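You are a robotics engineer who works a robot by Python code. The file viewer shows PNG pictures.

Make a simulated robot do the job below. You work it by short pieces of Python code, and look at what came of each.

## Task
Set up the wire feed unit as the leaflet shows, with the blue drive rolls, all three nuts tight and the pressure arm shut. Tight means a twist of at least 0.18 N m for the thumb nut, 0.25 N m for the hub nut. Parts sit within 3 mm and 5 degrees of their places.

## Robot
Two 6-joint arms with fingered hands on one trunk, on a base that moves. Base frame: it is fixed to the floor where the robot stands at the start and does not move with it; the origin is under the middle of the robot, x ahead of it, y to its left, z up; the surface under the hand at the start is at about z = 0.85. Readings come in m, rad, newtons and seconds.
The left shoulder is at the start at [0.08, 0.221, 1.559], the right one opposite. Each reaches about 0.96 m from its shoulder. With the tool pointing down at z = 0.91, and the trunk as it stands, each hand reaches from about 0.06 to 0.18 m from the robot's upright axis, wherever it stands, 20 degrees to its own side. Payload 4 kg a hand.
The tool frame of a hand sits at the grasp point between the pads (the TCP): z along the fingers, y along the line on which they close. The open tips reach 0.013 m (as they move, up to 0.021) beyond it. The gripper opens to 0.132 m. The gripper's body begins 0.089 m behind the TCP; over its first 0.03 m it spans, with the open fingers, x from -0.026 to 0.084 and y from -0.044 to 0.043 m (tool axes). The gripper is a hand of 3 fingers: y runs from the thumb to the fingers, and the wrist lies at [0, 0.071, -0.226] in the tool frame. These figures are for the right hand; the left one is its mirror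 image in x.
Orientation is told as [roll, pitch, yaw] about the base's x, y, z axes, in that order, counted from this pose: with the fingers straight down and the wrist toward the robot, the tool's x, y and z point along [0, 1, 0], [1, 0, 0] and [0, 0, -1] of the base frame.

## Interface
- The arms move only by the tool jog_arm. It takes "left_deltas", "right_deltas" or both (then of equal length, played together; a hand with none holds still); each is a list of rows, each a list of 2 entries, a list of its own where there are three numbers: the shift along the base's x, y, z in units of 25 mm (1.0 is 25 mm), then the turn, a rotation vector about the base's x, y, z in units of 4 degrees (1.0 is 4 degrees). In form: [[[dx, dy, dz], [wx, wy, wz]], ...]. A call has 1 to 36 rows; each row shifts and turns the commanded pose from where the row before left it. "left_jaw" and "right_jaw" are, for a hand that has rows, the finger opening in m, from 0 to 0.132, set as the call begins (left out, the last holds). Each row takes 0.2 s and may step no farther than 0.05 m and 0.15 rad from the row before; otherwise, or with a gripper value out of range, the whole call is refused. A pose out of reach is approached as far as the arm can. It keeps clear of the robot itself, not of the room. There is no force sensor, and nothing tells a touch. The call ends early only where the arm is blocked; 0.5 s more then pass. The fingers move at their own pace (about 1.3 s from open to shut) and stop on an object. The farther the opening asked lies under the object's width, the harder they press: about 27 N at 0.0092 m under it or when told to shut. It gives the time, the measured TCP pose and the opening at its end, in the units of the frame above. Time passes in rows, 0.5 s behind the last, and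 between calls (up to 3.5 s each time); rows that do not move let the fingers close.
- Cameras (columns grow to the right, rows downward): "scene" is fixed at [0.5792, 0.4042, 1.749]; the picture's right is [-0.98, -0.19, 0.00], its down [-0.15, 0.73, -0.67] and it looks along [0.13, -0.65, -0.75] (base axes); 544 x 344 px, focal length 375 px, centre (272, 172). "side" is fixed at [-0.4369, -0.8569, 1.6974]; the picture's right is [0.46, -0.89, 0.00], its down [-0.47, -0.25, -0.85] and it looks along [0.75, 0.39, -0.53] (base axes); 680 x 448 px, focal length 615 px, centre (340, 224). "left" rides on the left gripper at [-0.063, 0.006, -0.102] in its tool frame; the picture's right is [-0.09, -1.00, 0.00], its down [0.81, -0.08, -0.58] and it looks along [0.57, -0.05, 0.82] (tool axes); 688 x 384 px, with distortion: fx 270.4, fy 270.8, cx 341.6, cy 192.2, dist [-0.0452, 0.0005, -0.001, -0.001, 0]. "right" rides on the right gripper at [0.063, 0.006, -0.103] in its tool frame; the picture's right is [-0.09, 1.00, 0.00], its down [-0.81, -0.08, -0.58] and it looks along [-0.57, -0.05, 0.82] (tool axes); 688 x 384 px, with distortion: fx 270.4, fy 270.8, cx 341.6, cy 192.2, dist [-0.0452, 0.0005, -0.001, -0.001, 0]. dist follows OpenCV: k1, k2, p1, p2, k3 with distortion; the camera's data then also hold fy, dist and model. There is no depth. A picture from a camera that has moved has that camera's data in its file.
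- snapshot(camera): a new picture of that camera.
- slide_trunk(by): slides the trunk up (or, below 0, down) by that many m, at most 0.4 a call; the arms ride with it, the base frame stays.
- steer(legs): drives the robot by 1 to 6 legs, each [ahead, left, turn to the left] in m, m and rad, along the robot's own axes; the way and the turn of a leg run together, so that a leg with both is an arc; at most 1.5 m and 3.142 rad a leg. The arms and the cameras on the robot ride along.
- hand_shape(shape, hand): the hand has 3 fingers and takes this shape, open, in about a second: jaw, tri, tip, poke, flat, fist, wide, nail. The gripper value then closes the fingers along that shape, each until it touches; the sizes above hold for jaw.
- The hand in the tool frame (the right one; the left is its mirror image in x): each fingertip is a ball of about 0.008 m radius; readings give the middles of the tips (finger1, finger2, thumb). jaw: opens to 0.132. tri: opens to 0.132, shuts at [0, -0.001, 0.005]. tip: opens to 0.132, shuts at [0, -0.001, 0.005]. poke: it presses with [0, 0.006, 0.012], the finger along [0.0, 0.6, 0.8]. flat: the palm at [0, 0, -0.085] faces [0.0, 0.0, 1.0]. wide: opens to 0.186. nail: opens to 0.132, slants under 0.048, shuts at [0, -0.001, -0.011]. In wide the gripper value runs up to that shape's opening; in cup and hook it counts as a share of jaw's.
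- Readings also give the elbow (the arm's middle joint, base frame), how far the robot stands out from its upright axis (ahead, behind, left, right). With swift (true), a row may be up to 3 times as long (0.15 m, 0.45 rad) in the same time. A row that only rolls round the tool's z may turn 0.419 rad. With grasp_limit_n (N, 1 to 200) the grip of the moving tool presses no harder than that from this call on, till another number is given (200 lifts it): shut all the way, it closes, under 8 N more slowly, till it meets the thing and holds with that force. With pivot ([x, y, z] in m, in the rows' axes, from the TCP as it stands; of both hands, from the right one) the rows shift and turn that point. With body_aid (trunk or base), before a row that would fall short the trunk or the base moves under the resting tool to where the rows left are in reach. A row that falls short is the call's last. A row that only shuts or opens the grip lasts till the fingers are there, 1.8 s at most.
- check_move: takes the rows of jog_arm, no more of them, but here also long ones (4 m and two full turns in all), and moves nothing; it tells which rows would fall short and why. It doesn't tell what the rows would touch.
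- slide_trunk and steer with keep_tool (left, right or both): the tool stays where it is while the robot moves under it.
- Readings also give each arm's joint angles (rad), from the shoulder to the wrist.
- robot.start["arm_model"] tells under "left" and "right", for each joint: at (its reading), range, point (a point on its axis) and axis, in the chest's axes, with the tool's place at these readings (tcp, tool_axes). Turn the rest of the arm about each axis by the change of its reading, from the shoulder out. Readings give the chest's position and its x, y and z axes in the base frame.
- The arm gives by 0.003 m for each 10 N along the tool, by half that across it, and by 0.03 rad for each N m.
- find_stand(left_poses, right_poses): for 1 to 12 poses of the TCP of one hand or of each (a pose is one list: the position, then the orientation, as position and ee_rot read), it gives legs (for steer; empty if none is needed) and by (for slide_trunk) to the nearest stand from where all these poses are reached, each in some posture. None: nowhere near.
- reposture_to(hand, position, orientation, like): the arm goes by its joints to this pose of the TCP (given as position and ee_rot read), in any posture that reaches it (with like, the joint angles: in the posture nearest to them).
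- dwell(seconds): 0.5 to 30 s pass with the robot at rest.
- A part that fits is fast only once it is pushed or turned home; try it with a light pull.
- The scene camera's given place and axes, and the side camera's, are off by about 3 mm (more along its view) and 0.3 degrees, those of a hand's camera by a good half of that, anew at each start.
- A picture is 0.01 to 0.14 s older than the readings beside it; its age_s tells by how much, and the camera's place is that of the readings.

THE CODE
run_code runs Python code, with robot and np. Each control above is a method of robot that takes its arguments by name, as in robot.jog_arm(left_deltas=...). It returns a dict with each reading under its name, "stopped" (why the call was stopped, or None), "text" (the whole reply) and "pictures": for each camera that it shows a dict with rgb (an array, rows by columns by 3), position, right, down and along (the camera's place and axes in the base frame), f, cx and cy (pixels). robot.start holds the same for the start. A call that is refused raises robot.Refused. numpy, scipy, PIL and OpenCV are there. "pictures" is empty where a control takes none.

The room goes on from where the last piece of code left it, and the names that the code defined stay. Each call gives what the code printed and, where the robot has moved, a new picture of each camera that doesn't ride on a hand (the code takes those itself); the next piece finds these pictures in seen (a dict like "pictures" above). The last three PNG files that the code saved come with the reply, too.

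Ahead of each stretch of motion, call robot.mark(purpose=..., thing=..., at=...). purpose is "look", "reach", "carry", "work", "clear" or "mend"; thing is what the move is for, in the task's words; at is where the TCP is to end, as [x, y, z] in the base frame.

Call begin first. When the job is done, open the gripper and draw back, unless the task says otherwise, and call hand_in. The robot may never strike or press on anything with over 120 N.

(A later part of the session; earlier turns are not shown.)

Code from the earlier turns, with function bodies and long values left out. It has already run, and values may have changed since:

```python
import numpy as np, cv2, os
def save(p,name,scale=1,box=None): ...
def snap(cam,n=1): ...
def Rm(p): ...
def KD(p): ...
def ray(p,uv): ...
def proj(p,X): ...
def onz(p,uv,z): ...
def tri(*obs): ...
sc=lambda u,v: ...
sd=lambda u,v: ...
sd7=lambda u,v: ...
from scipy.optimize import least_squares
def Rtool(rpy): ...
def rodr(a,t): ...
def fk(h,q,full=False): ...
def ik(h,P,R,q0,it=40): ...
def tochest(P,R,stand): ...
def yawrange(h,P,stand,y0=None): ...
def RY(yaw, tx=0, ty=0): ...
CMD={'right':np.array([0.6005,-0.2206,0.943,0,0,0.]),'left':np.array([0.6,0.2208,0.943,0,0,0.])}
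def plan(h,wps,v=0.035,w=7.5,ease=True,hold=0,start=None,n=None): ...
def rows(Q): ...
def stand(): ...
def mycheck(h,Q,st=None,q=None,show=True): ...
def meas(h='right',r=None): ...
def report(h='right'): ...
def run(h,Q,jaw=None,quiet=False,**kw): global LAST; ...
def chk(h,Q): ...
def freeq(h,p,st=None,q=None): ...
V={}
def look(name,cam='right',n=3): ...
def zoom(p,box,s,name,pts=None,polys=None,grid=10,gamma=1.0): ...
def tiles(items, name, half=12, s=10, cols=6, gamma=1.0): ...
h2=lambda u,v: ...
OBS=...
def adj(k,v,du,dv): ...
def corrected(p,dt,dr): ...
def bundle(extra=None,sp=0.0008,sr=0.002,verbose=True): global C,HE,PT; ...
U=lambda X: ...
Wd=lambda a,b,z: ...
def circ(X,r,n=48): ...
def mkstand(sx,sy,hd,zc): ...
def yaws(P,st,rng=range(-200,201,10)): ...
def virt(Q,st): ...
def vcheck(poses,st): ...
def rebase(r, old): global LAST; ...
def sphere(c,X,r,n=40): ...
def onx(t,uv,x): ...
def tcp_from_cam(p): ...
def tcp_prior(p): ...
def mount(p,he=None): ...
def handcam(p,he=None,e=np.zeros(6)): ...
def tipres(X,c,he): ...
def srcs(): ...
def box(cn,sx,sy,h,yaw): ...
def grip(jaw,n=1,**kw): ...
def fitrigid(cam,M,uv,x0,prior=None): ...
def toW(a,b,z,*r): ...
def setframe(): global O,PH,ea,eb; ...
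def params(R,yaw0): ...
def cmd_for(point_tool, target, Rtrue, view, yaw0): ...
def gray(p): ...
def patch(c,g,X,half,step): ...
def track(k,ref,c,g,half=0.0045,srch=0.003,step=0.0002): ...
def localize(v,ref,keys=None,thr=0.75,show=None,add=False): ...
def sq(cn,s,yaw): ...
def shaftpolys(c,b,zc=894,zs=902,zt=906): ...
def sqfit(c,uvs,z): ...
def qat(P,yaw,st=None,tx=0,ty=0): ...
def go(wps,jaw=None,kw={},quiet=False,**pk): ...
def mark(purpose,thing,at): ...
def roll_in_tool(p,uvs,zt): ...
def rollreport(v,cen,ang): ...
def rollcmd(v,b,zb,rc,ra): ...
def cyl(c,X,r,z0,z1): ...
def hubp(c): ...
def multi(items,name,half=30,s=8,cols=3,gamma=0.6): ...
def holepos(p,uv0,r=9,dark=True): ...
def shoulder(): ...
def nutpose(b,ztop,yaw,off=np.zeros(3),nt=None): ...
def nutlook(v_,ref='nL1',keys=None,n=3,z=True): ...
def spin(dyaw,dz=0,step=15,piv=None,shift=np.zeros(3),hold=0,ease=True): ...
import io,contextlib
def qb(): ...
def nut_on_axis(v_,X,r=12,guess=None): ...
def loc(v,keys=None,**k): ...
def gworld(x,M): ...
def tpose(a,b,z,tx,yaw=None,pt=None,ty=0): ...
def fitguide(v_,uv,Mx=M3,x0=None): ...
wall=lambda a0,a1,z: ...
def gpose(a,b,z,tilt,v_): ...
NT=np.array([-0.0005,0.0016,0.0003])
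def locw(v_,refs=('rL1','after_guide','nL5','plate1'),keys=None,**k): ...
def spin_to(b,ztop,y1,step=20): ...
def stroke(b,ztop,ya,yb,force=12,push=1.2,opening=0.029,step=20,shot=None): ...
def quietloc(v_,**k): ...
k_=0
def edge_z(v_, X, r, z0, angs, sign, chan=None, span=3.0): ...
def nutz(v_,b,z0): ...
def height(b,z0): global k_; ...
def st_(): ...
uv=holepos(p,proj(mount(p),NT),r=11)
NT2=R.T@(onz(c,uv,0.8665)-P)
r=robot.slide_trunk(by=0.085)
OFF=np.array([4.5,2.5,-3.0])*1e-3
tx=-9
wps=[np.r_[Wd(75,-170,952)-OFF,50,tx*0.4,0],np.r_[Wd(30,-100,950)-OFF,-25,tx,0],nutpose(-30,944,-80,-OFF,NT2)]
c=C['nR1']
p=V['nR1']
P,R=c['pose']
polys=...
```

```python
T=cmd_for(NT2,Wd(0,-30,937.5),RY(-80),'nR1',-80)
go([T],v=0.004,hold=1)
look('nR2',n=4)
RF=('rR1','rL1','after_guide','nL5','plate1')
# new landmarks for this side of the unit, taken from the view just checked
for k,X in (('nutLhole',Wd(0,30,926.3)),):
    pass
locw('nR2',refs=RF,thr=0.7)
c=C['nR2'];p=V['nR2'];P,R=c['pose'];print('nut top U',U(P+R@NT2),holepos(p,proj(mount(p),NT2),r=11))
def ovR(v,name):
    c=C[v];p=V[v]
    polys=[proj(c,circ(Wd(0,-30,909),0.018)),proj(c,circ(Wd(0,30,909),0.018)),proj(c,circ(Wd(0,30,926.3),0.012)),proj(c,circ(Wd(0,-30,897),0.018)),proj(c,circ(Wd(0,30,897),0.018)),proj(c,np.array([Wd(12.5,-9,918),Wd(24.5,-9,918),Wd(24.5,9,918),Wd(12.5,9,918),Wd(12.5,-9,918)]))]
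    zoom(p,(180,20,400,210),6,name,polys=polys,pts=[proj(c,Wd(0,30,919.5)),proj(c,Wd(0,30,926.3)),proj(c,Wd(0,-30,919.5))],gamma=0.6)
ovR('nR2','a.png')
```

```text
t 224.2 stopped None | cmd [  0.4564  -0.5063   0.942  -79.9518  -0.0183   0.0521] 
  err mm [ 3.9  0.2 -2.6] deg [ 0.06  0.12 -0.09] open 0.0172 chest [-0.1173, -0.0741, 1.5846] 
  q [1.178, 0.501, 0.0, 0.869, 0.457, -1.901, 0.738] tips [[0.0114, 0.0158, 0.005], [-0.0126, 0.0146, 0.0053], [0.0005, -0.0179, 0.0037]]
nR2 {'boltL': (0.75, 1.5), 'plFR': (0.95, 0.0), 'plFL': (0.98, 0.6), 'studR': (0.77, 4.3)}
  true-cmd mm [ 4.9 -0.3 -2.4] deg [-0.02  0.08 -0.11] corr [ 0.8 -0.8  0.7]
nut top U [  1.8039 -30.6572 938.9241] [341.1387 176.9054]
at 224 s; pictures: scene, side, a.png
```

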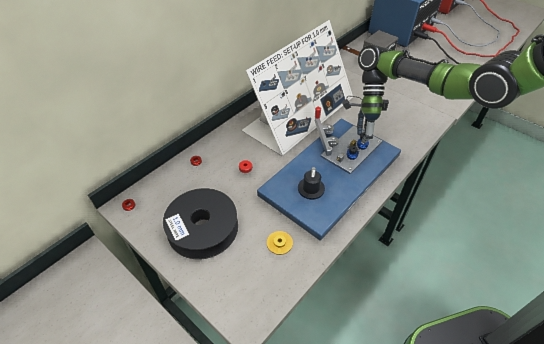

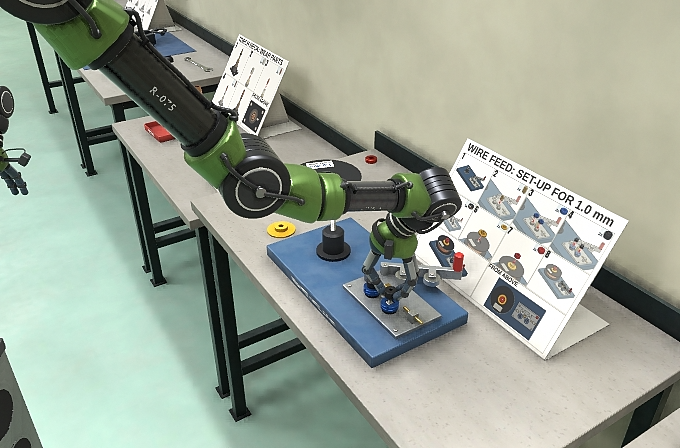

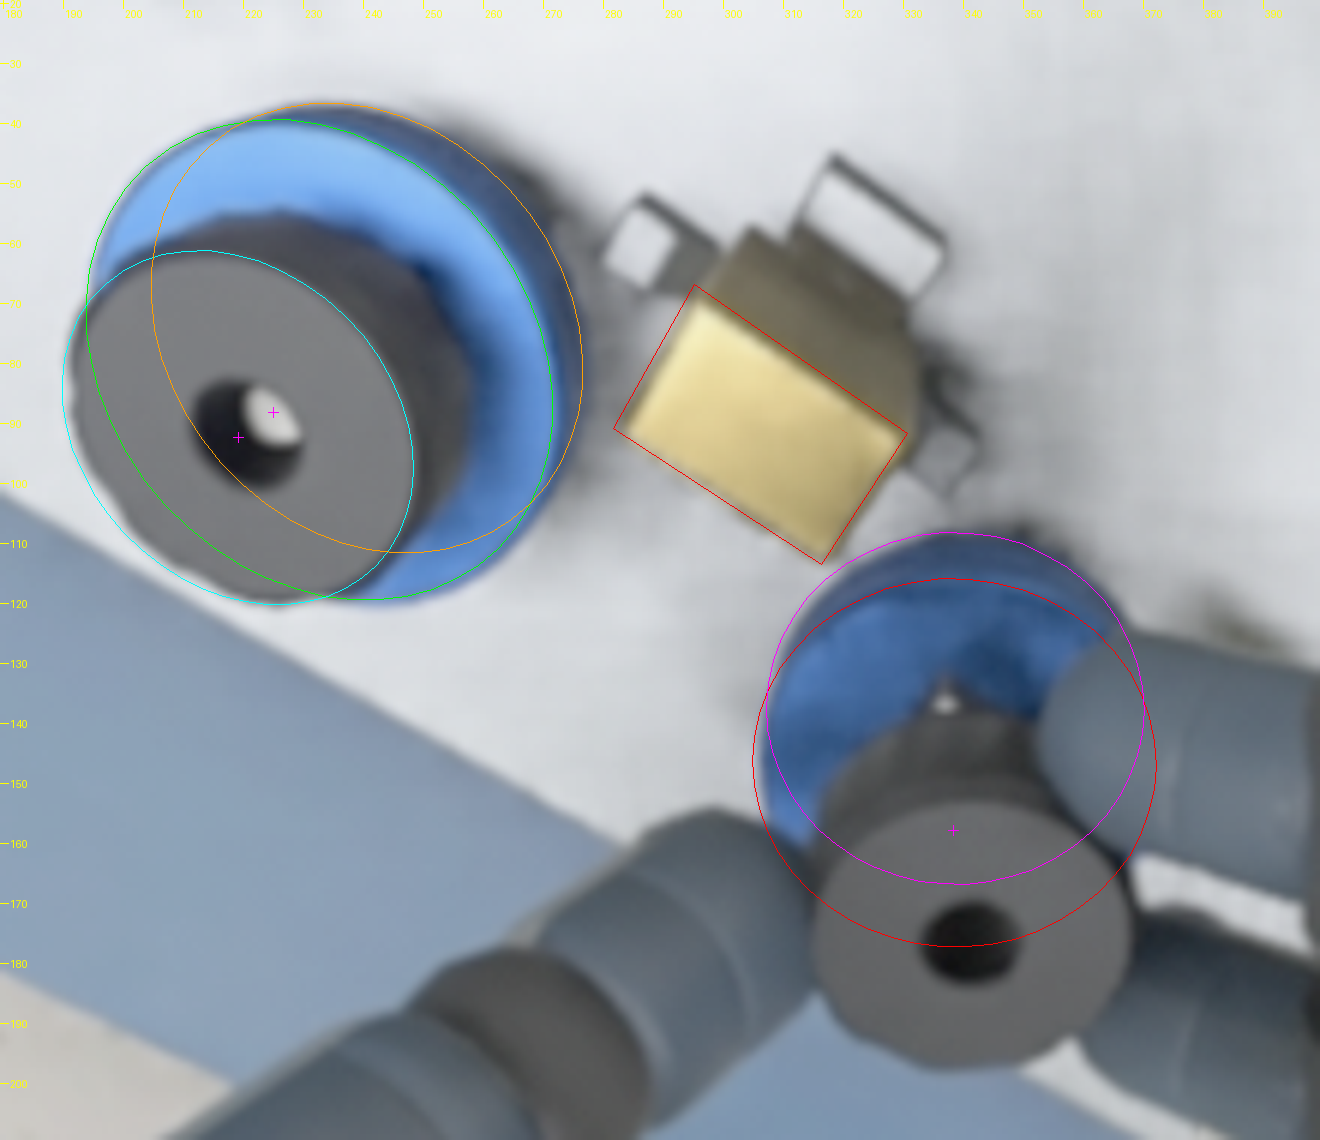

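```python
c=C['nR1']
new={'r_boltL':((146.5,59.5),891.6),'r_plFL':((124.5,61),888.2),'r_plBR':((514,89),888.5),'r_baFR':((353,256),878.5),'r_nutL':((223.5,84),926.3),'r_wL':((286.5,55.5),896.2),'r_wB':((324.5,51.5),896.2)}
for k,(uv,z) in new.items():
    PT[k]=onz(c,np.array(uv,float),z/1e3);OBS[k]={'nR1':uv};print(k,U(PT[k]).round(1))
LR=list(new)
def locR(v,quiet=False,**k):
    if quiet:
        with contextlib.redirect_stdout(io.StringIO()): return localize(v,'nR1',LR,**k)
    return localize(v,'nR1',LR,**k)
locR('nR2');c=C['nR2'];P,R=c['pose'];print('nut top U',U(P+R@NT2));ovR('nR2','a.png')
```

```text
r_boltL [-25.6  76.4 891.6]
r_plFL [-34.9  88.3 888.2]
r_plBR [ 76.7 -98.1 888.5]
r_baFR [ -96.1 -111.4  878.5]
r_nutL [  0.5  29.8 926.3]
r_wL [ 18.7  15.1 896.2]
r_wB [ 31.1   0.4 896.2]
nR2 {'r_boltL': (0.99, 0.1), 'r_plFL': (1.0, 0.1), 'r_plBR': (1.0, 0.1), 'r_baFR': (1.0, 0.1), 'r_nutL': (0.99, 0.4), 'r_wL': (0.98, 0.1), 'r_wB': (0.99, 0.1)}
  true-cmd mm [ 4.7  0.3 -3.1] deg [-0.06  0.07 -0.06] corr [ 0.5 -0.2 -0.1]
nut top U [  1.2457 -30.2299 938.166 ]
at 224 s; pictures: a.png
```

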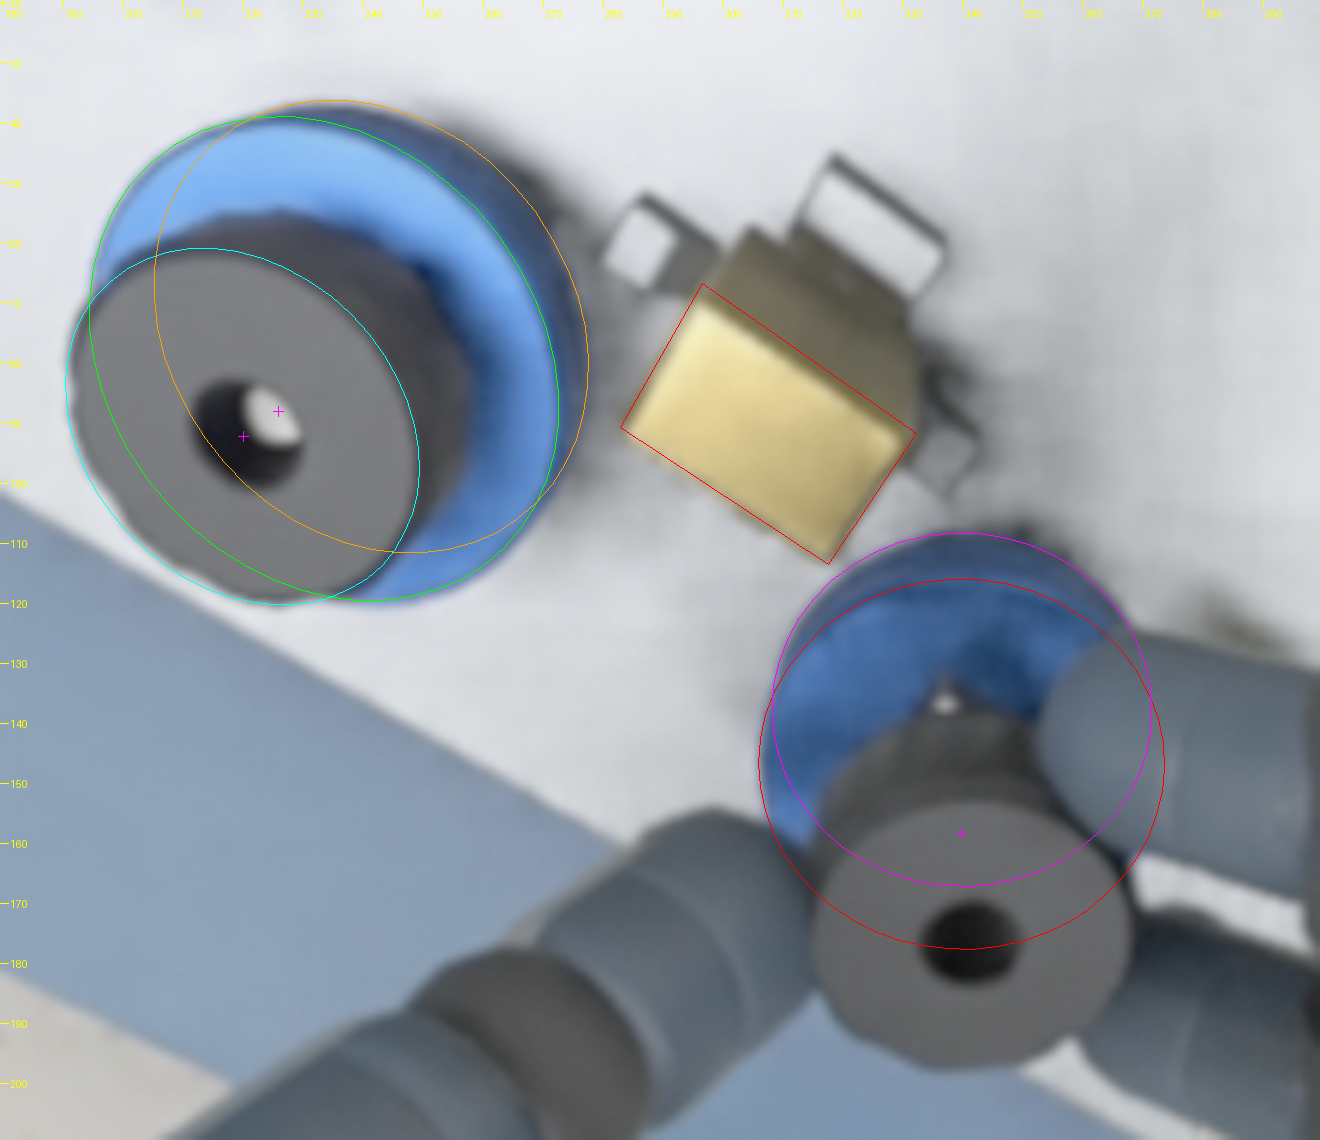

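```python
T=cmd_for(NT2,Wd(0.3,-30.2,932.0),RY(-80),'nR2',-80)
go([T],v=0.003,hold=1)
look('nR3',n=4);locR('nR3');c=C['nR3'];p=V['nR3'];P,R=c['pose'];print('nut top U',U(P+R@NT2),holepos(p,proj(mount(p),NT2),r=11));ovR('nR3','a.png')
```

```text
t 225.3 stopped None | cmd [  0.4556  -0.5058   0.9358 -79.9381   0.0459   0.0791] 
  err mm [ 5.   0.9 -2.3] deg [-0.01  0.14 -0.1 ] open 0.0164 chest [-0.1177, -0.0741, 1.5846] 
  q [1.176, 0.506, 0.0, 0.84, 0.454, -1.88, 0.73] tips [[0.0118, 0.0139, 0.0053], [-0.0126, 0.0146, 0.0053], [0.0005, -0.0179, 0.0037]]
nR3 {'r_boltL': (0.99, 0.1), 'r_plFL': (1.0, 0.0), 'r_plBR': (1.0, 0.2), 'r_baFR': (0.99, 0.1), 'r_nutL': (0.99, 0.4), 'r_wL': (0.96, 0.2), 'r_wB': (0.99, 0.3)}
  true-cmd mm [ 4.6  0.6 -3.2] deg [-0.08  0.11 -0.09] corr [ 0.2 -0.  -0.4]
nut top U [  0.1095 -30.0203 931.9478] [341.2519 177.2698]
at 225 s; pictures: scene, side, a.png
```

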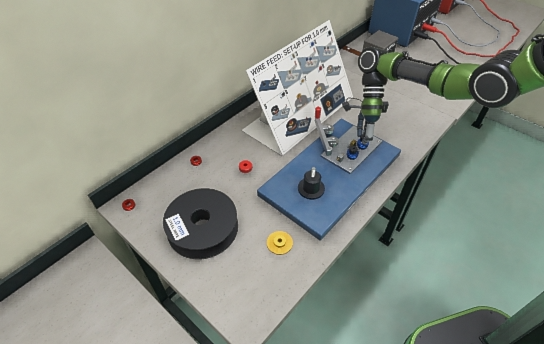

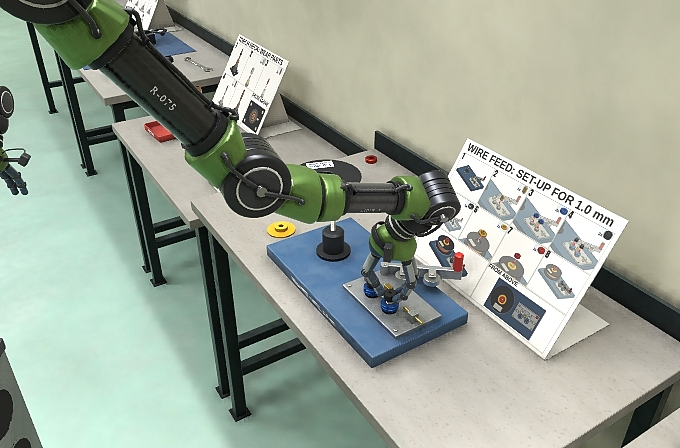

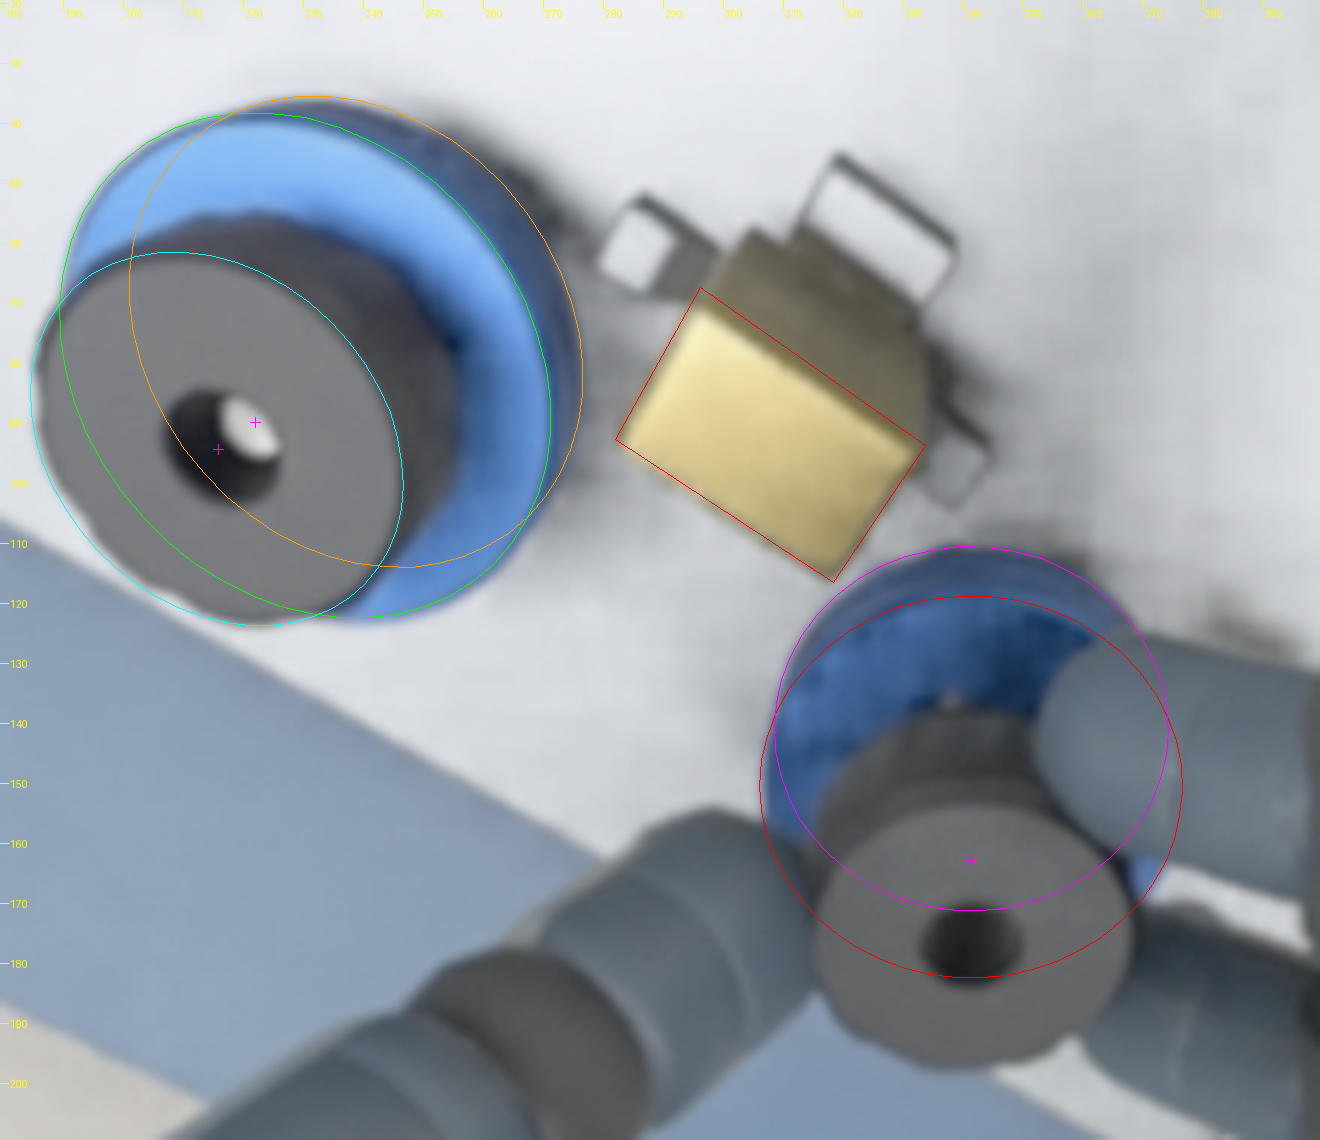

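```python
OFF=np.array([4.5,0.9,-3.2])*1e-3
mark('work','second thumb nut',Wd(0,-30,926))
c0=CMD['right'].copy()
Q1=spin(0.001,-0.0024,piv=NT2,step=1,ease=False)
run('right',Q1,quiet=True);
run('right',spin(-48,-0.0005,step=12,piv=NT2),quiet=True);st_()
look('nR4',n=4);locR('nR4');c=C['nR4'];p=V['nR4'];P,R=c['pose'];print('nut top U',U(P+R@NT2),holepos(p,proj(mount(p),NT2),r=11));ovR('nR4','a.png');save(p,'b.png',2)
print(nutz('nR4',-30,930))
```

```text
yaw -127.9 rot err [ 0.14  0.06 -0.29] open 0.0173 err [ 4.4 -0.  -3.4] [[0.0118, 0.0139, 0.0053], [-0.0126, 0.0146, 0.0053], [0.0001, -0.0179, 0.0034]] [1.229, 0.325, 0.0, 1.114, 0.7, -1.517, 1.428] None
nR4 {'r_plFL': (0.82, 4.3), 'r_wB': (0.94, 0.2)}
  true-cmd mm [ 4.1  0.7 -3.8] deg [ 0.13  0.13 -0.14] corr [-0.3 -0.1 -0.4]
nut top U [ -0.386  -30.1865 928.4699] [341.2539 176.9253]
(929.35, 913.5, 895.45)
at 228 s; pictures: scene, side, a.png, b.png
```

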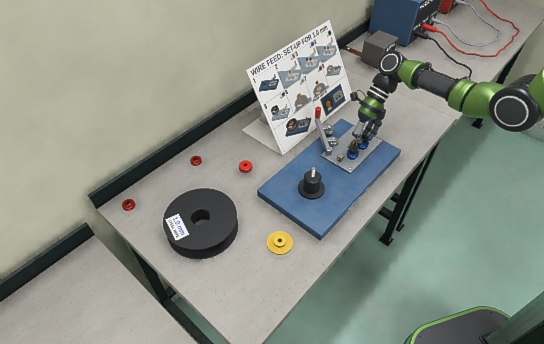

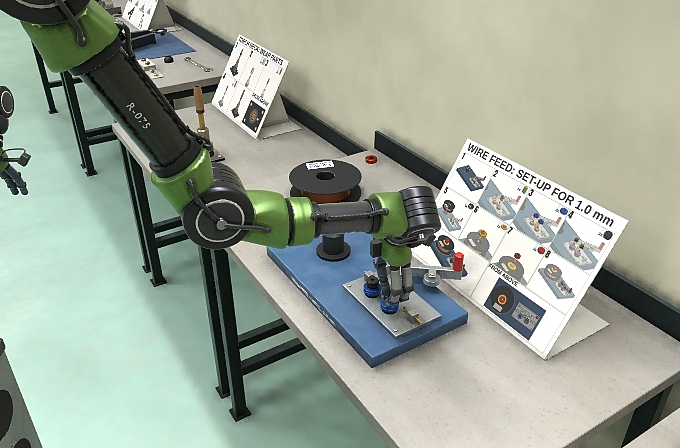

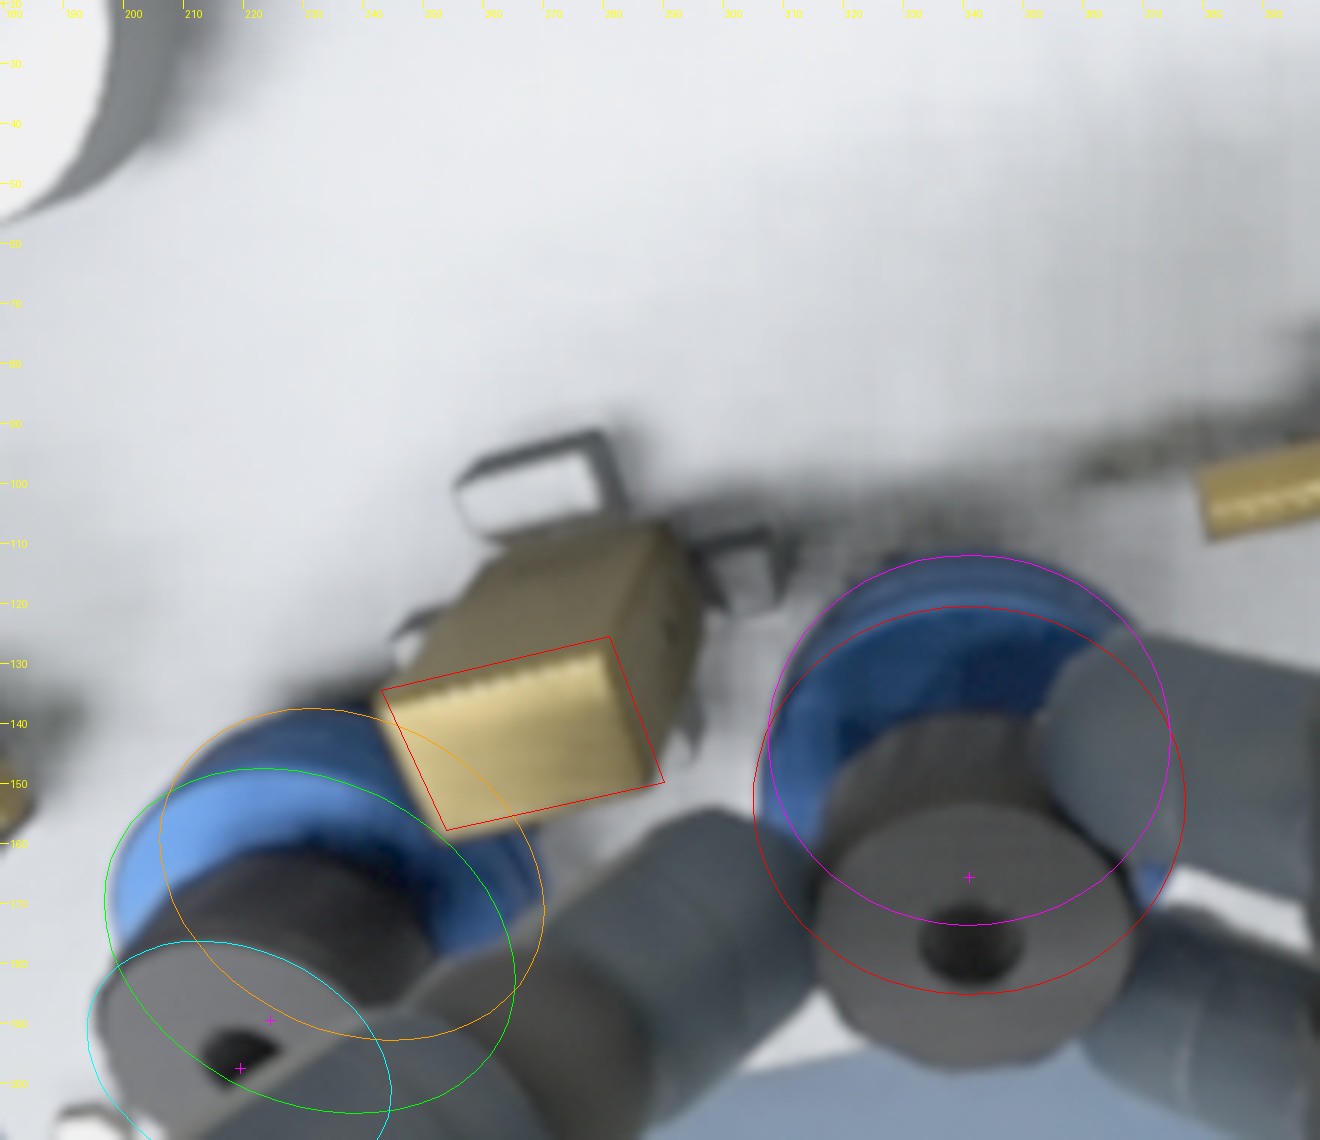

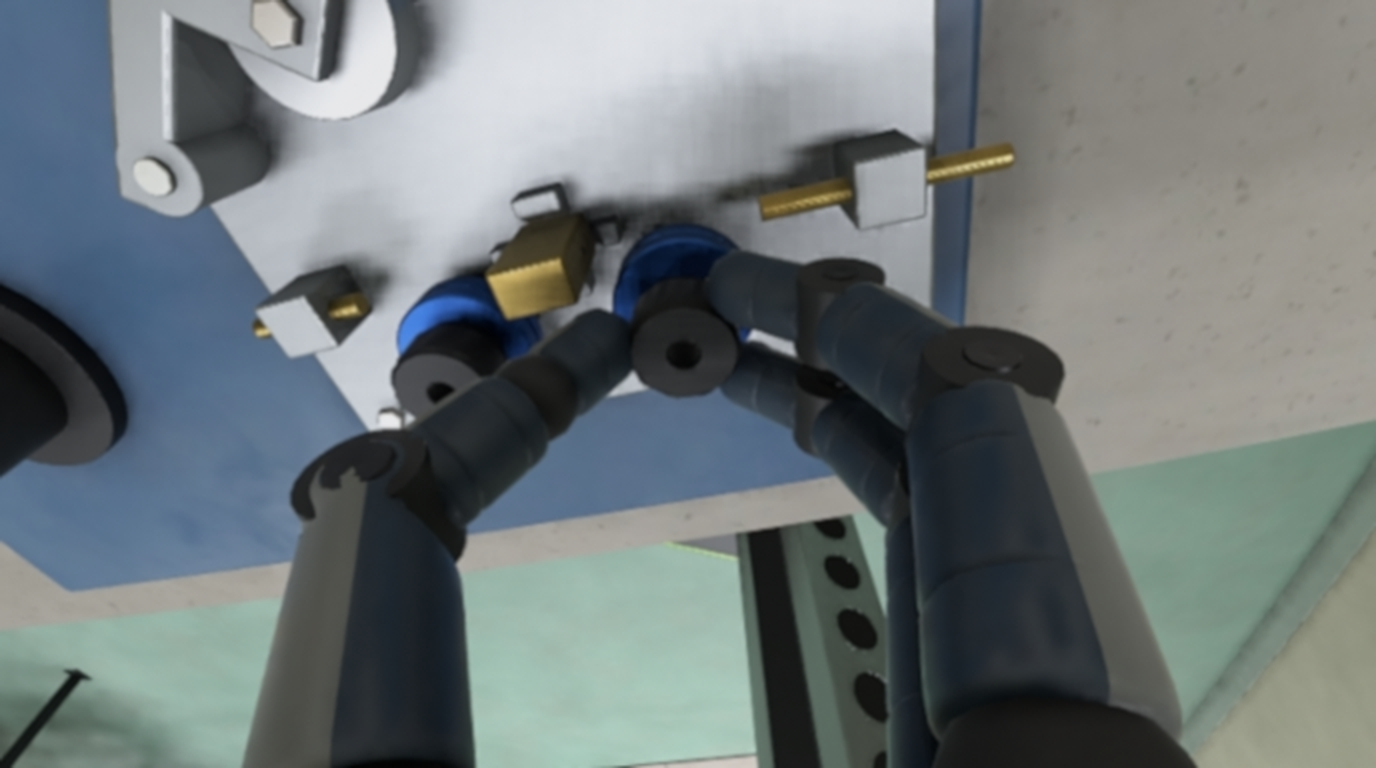

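```python
OFF=np.array([4.4,0.8,-3.4])*1e-3
NT=np.array([-0.5,1.0,0.3])*1e-3
Q=spin_to(-30,929.6,-38,22);w,_=mycheck('right',Q,show=False);print(w,_)
run('right',np.vstack([Q[:1],Q]),jaw=0.029,quiet=True);st_()
look('nR5',n=4);locR('nR5');c=C['nR5'];p=V['nR5'];P,R=c['pose'];print('hand U',U(P+R@NT));ovR('nR5','a.png');save(p,'b.png',2)
print(nutz('nR5',-30,930))
locw('nR5',refs=RF);c=C['nR5'];P,R=c['pose'];print('hand U',U(P+R@NT),nutz('nR5',-30,930))
```

```text
0.00011749906832789913 [ 1.0958  0.5777  0.      0.7063  0.0354 -1.9835  0.0555]
yaw -38.0 rot err [ 0.07  0.03 -0.04] open 0.0299 err [ 4.9  0.8 -2.8] [[0.0119, 0.0217, 0.005], [-0.0118, 0.0218, 0.0052], [-0.0003, -0.0235, 0.004]] [1.094, 0.597, 0.0, 0.675, 0.044, -1.967, 0.059] None
nR5 {'r_baFR': (0.96, 0.2), 'r_nutL': (0.77, 0.1)}
  true-cmd mm [ 5.1 -0.7 -4. ] deg [ 0.08 -0.03 -0.64] corr [ 0.2 -1.4 -0.7]
hand U [  1.3425 -30.9091 929.0092]
(930.35, 913.85, 899.95)
nR5 {'plFR': (0.92, 0.3), 'pinB': (0.79, 0.0), 'studR': (0.85, 6.8)}
  true-cmd mm [ 4.5  0.3 -3.1] deg [ 0.05 -0.08 -0.01] corr [-0.4 -0.4  0.2]
hand U [  0.3511 -30.3533 929.9164] (931.05, 914.7, 899.95)
at 230 s; pictures: scene, side, a.png, b.png
```

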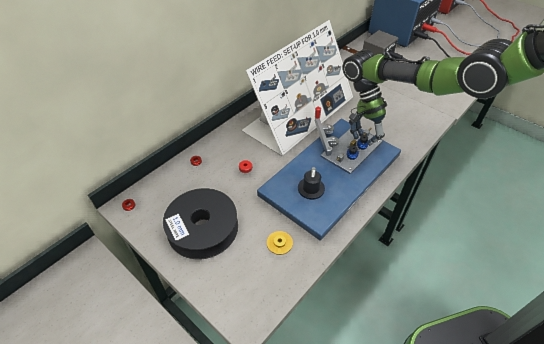

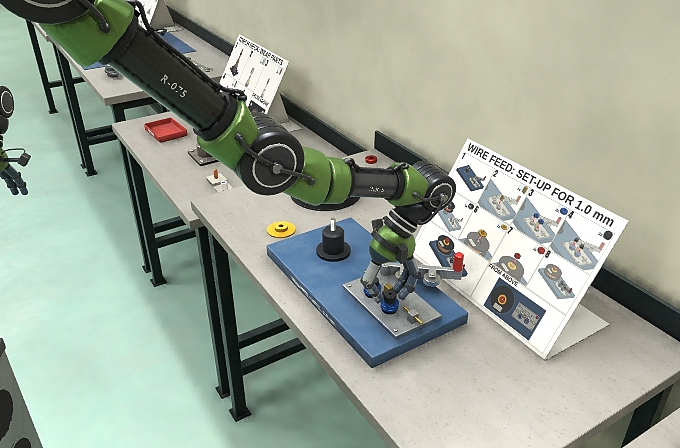

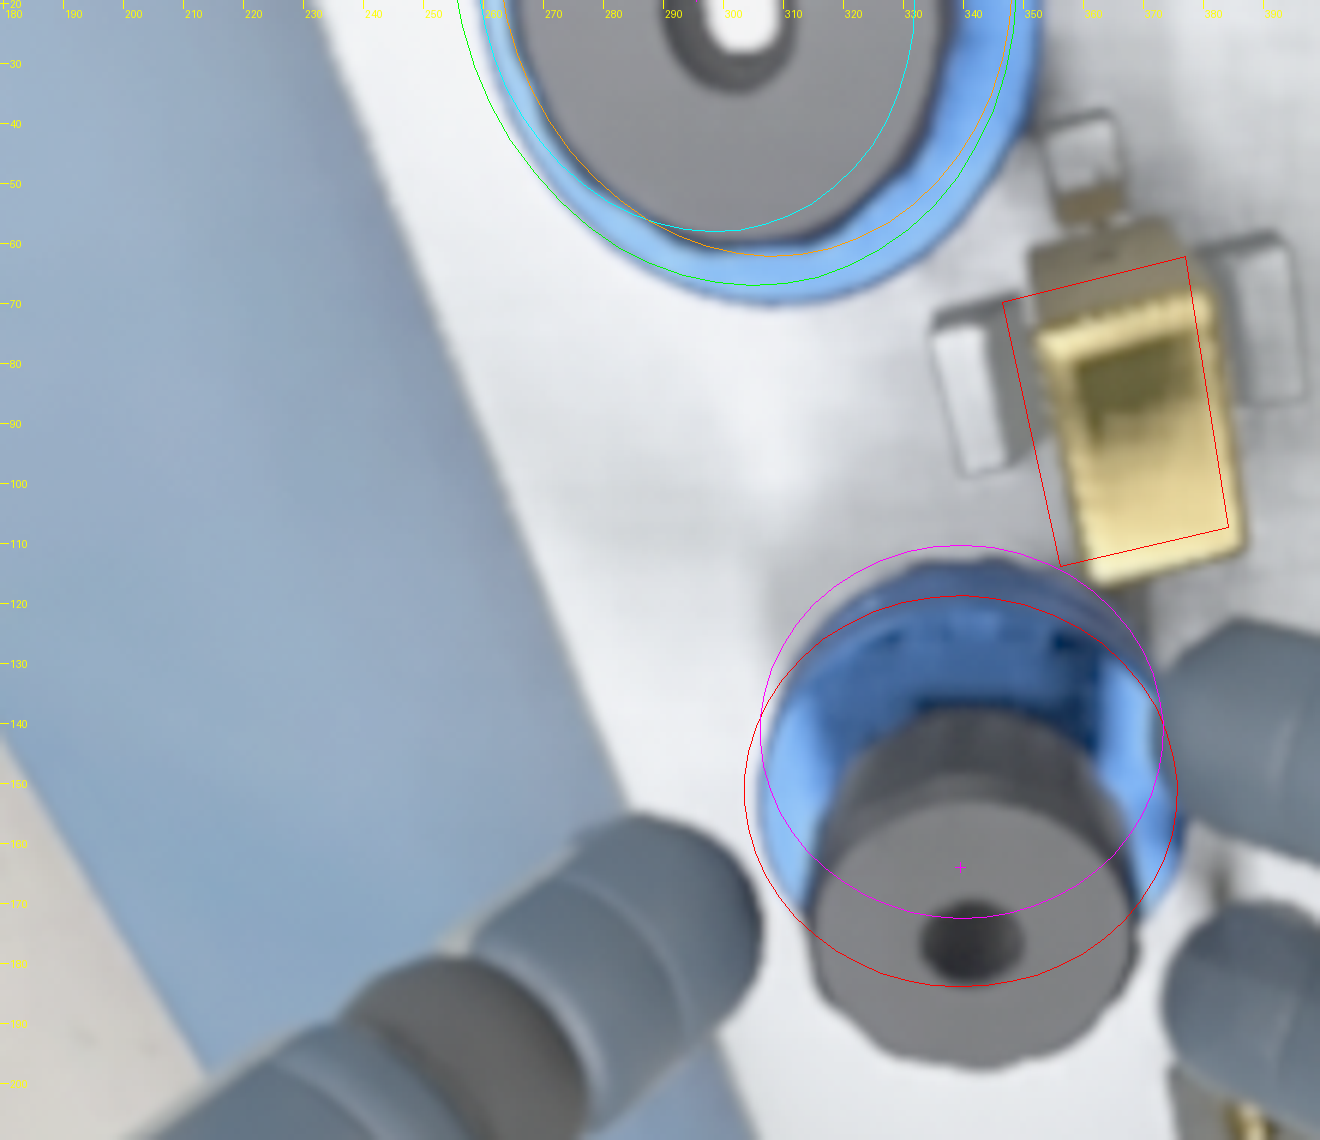

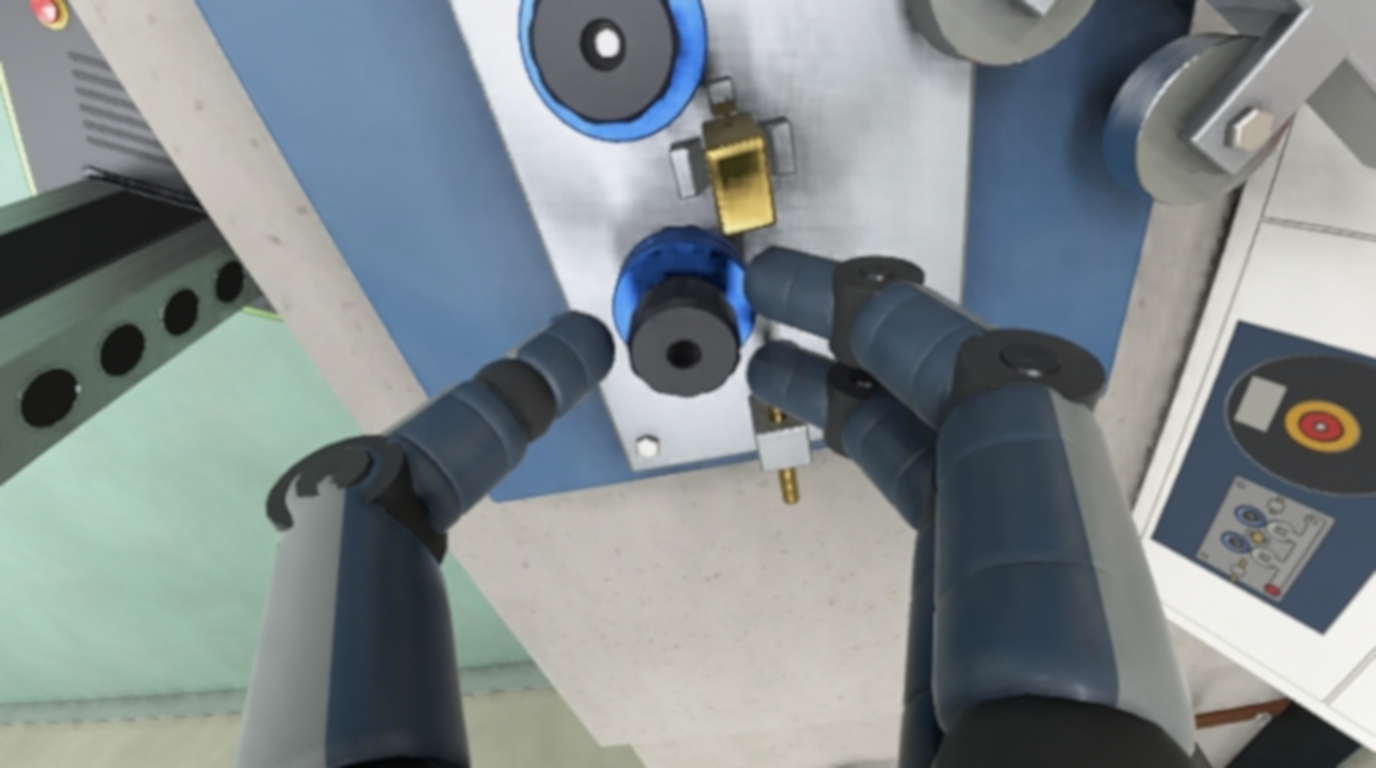

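```python
p=V['nR5']
man={'boltR':(323.5,223.3),'r_baFR':(247.5,250),'studL':(303.3,21.5),'pinB':(624.3,64.5),'r_wL':(360,45.5),'r_wB':(391.5,73.5),'wallF':(340.5,86),'r_nutL':(301,22.5)}
Xs=np.array([PT[k] for k in man]);uv=np.array(list(man.values()))
f=lambda e:np.r_[((proj(handcam(p,None,e),Xs)-uv)/0.5).ravel(),e[:3]/0.001,e[3:]/0.002]
s=least_squares(f,np.zeros(6),loss='cauchy',f_scale=2,x_scale=0.001);C['nR5']=handcam(p,None,s.x);c=C['nR5']
print({k:(proj(c,PT[k])-man[k]).round(1) for k in man});P,R=c['pose'];print(U(P+R@NT),(P-p['cmd'][:3])*1e3,nutz('nR5',-30,930))
LS=[]
for k,uv_ in man.items():
    kk='s_'+k;PT[kk]=onz(c,np.array(uv_,float),PT[k][2]);OBS[kk]={'nR5':uv_};LS.append(kk)
def heightR(z0):
    global k_;k_+=1;v_='w%d'%k_;look(v_,n=4)
    with contextlib.redirect_stdout(io.StringIO()): localize(v_,'nR5',LS)
    o=nutz(v_,-30,z0);P,R=C[v_]['pose'];d=P-V[v_]['cmd'][:3]
    print(v_,'outline',o[:2],'hand',U(P+R@NT).round(1),'off',(d*1e3).round(1));return o,d
ovR('nR5','a.png')
```

```text
{'boltR': array([-0.2,  0.7]), 'r_baFR': array([ 1.7, -0.4]), 'studL': array([-0.4,  0. ]), 'pinB': array([0.3, 0.7]), 'r_wL': array([-1.1,  0.1]), 'r_wB': array([-0.8, -0.7]), 'wallF': array([ 2. , -0.9]), 'r_nutL': array([1. , 0.1])}
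[  0.8438 -29.5268 929.9769] [ 5.368   0.7798 -3.0234] (929.85, 912.45, 897.5)
at 230 s; pictures: a.png
```

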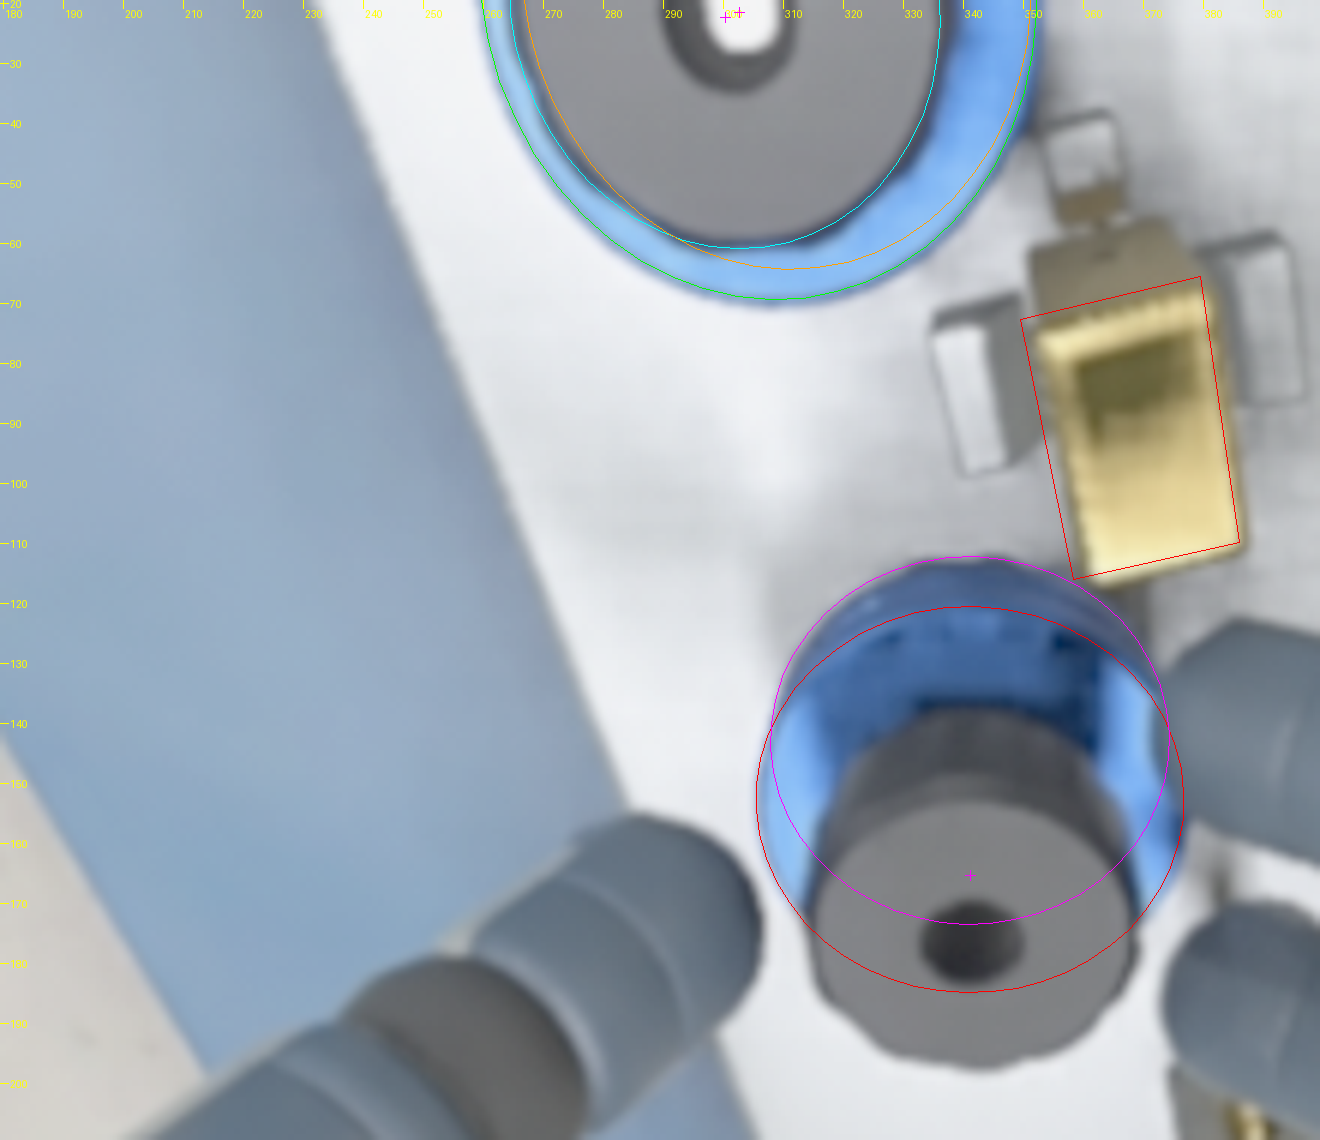

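```python
OFF=np.array([5.0,0.7,-3.2])*1e-3
zt=930.0
def strokesR(n,ya=-38,yb=-128,force=12):
    global OFF,zt
    for i in range(n):
        stroke(-30,zt-0.25,ya,yb,force=force,push=0.9,opening=0.030);zt-=0.25
        o,d=heightR(zt)
        if np.linalg.norm(d-OFF)>0.003: print('large offset change');break
        OFF=OFF+0.6*(d-OFF)
strokesR(4)
ovR('w%d'%k_,'a.png')
```

```text
end of stroke: yaw err -0.17 open 0.0181 err [ 4.7  0.5 -2.5] [[0.0123, 0.0155, 0.0057], [-0.0116, 0.0159, 0.0052], [-0.0005, -0.0182, 0.003]]
w18 outline (929.7, 913.0) hand [  0.4 -29.  930.6] off [ 5.9  1.4 -2.4]
  end of stroke: yaw err -0.29 open 0.018 err [ 5.5 -0.6 -0.3] [[0.0114, 0.0146, 0.0043], [-0.0118, 0.0165, 0.0049], [0.0008, -0.0175, 0.0032]]
w19 outline (929.35, 912.95) hand [ -0.6 -29.4 930.2] off [ 5.3  1.9 -2. ]
  end of stroke: yaw err -0.46 open 0.0186 err [ 5.5  2.6 -1.8] [[0.0122, 0.0158, 0.0045], [-0.0123, 0.0158, 0.0055], [0.0, -0.0171, 0.003]]
w20 outline (928.95, 913.25) hand [ -1.  -30.3 928.9] off [ 4.4  1.8 -2.6]
  end of stroke: yaw err -0.28 open 0.0176 err [ 4.2  1.7 -3. ] [[0.0122, 0.0159, 0.0048], [-0.0123, 0.0166, 0.0055], [0.0003, -0.0171, 0.0039]]
w21 outline (928.9, 911.5) hand [  0.6 -29.4 928.4] off [ 5.6  2.  -3.1]
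at 251 s; pictures: scene, side, a.png
```

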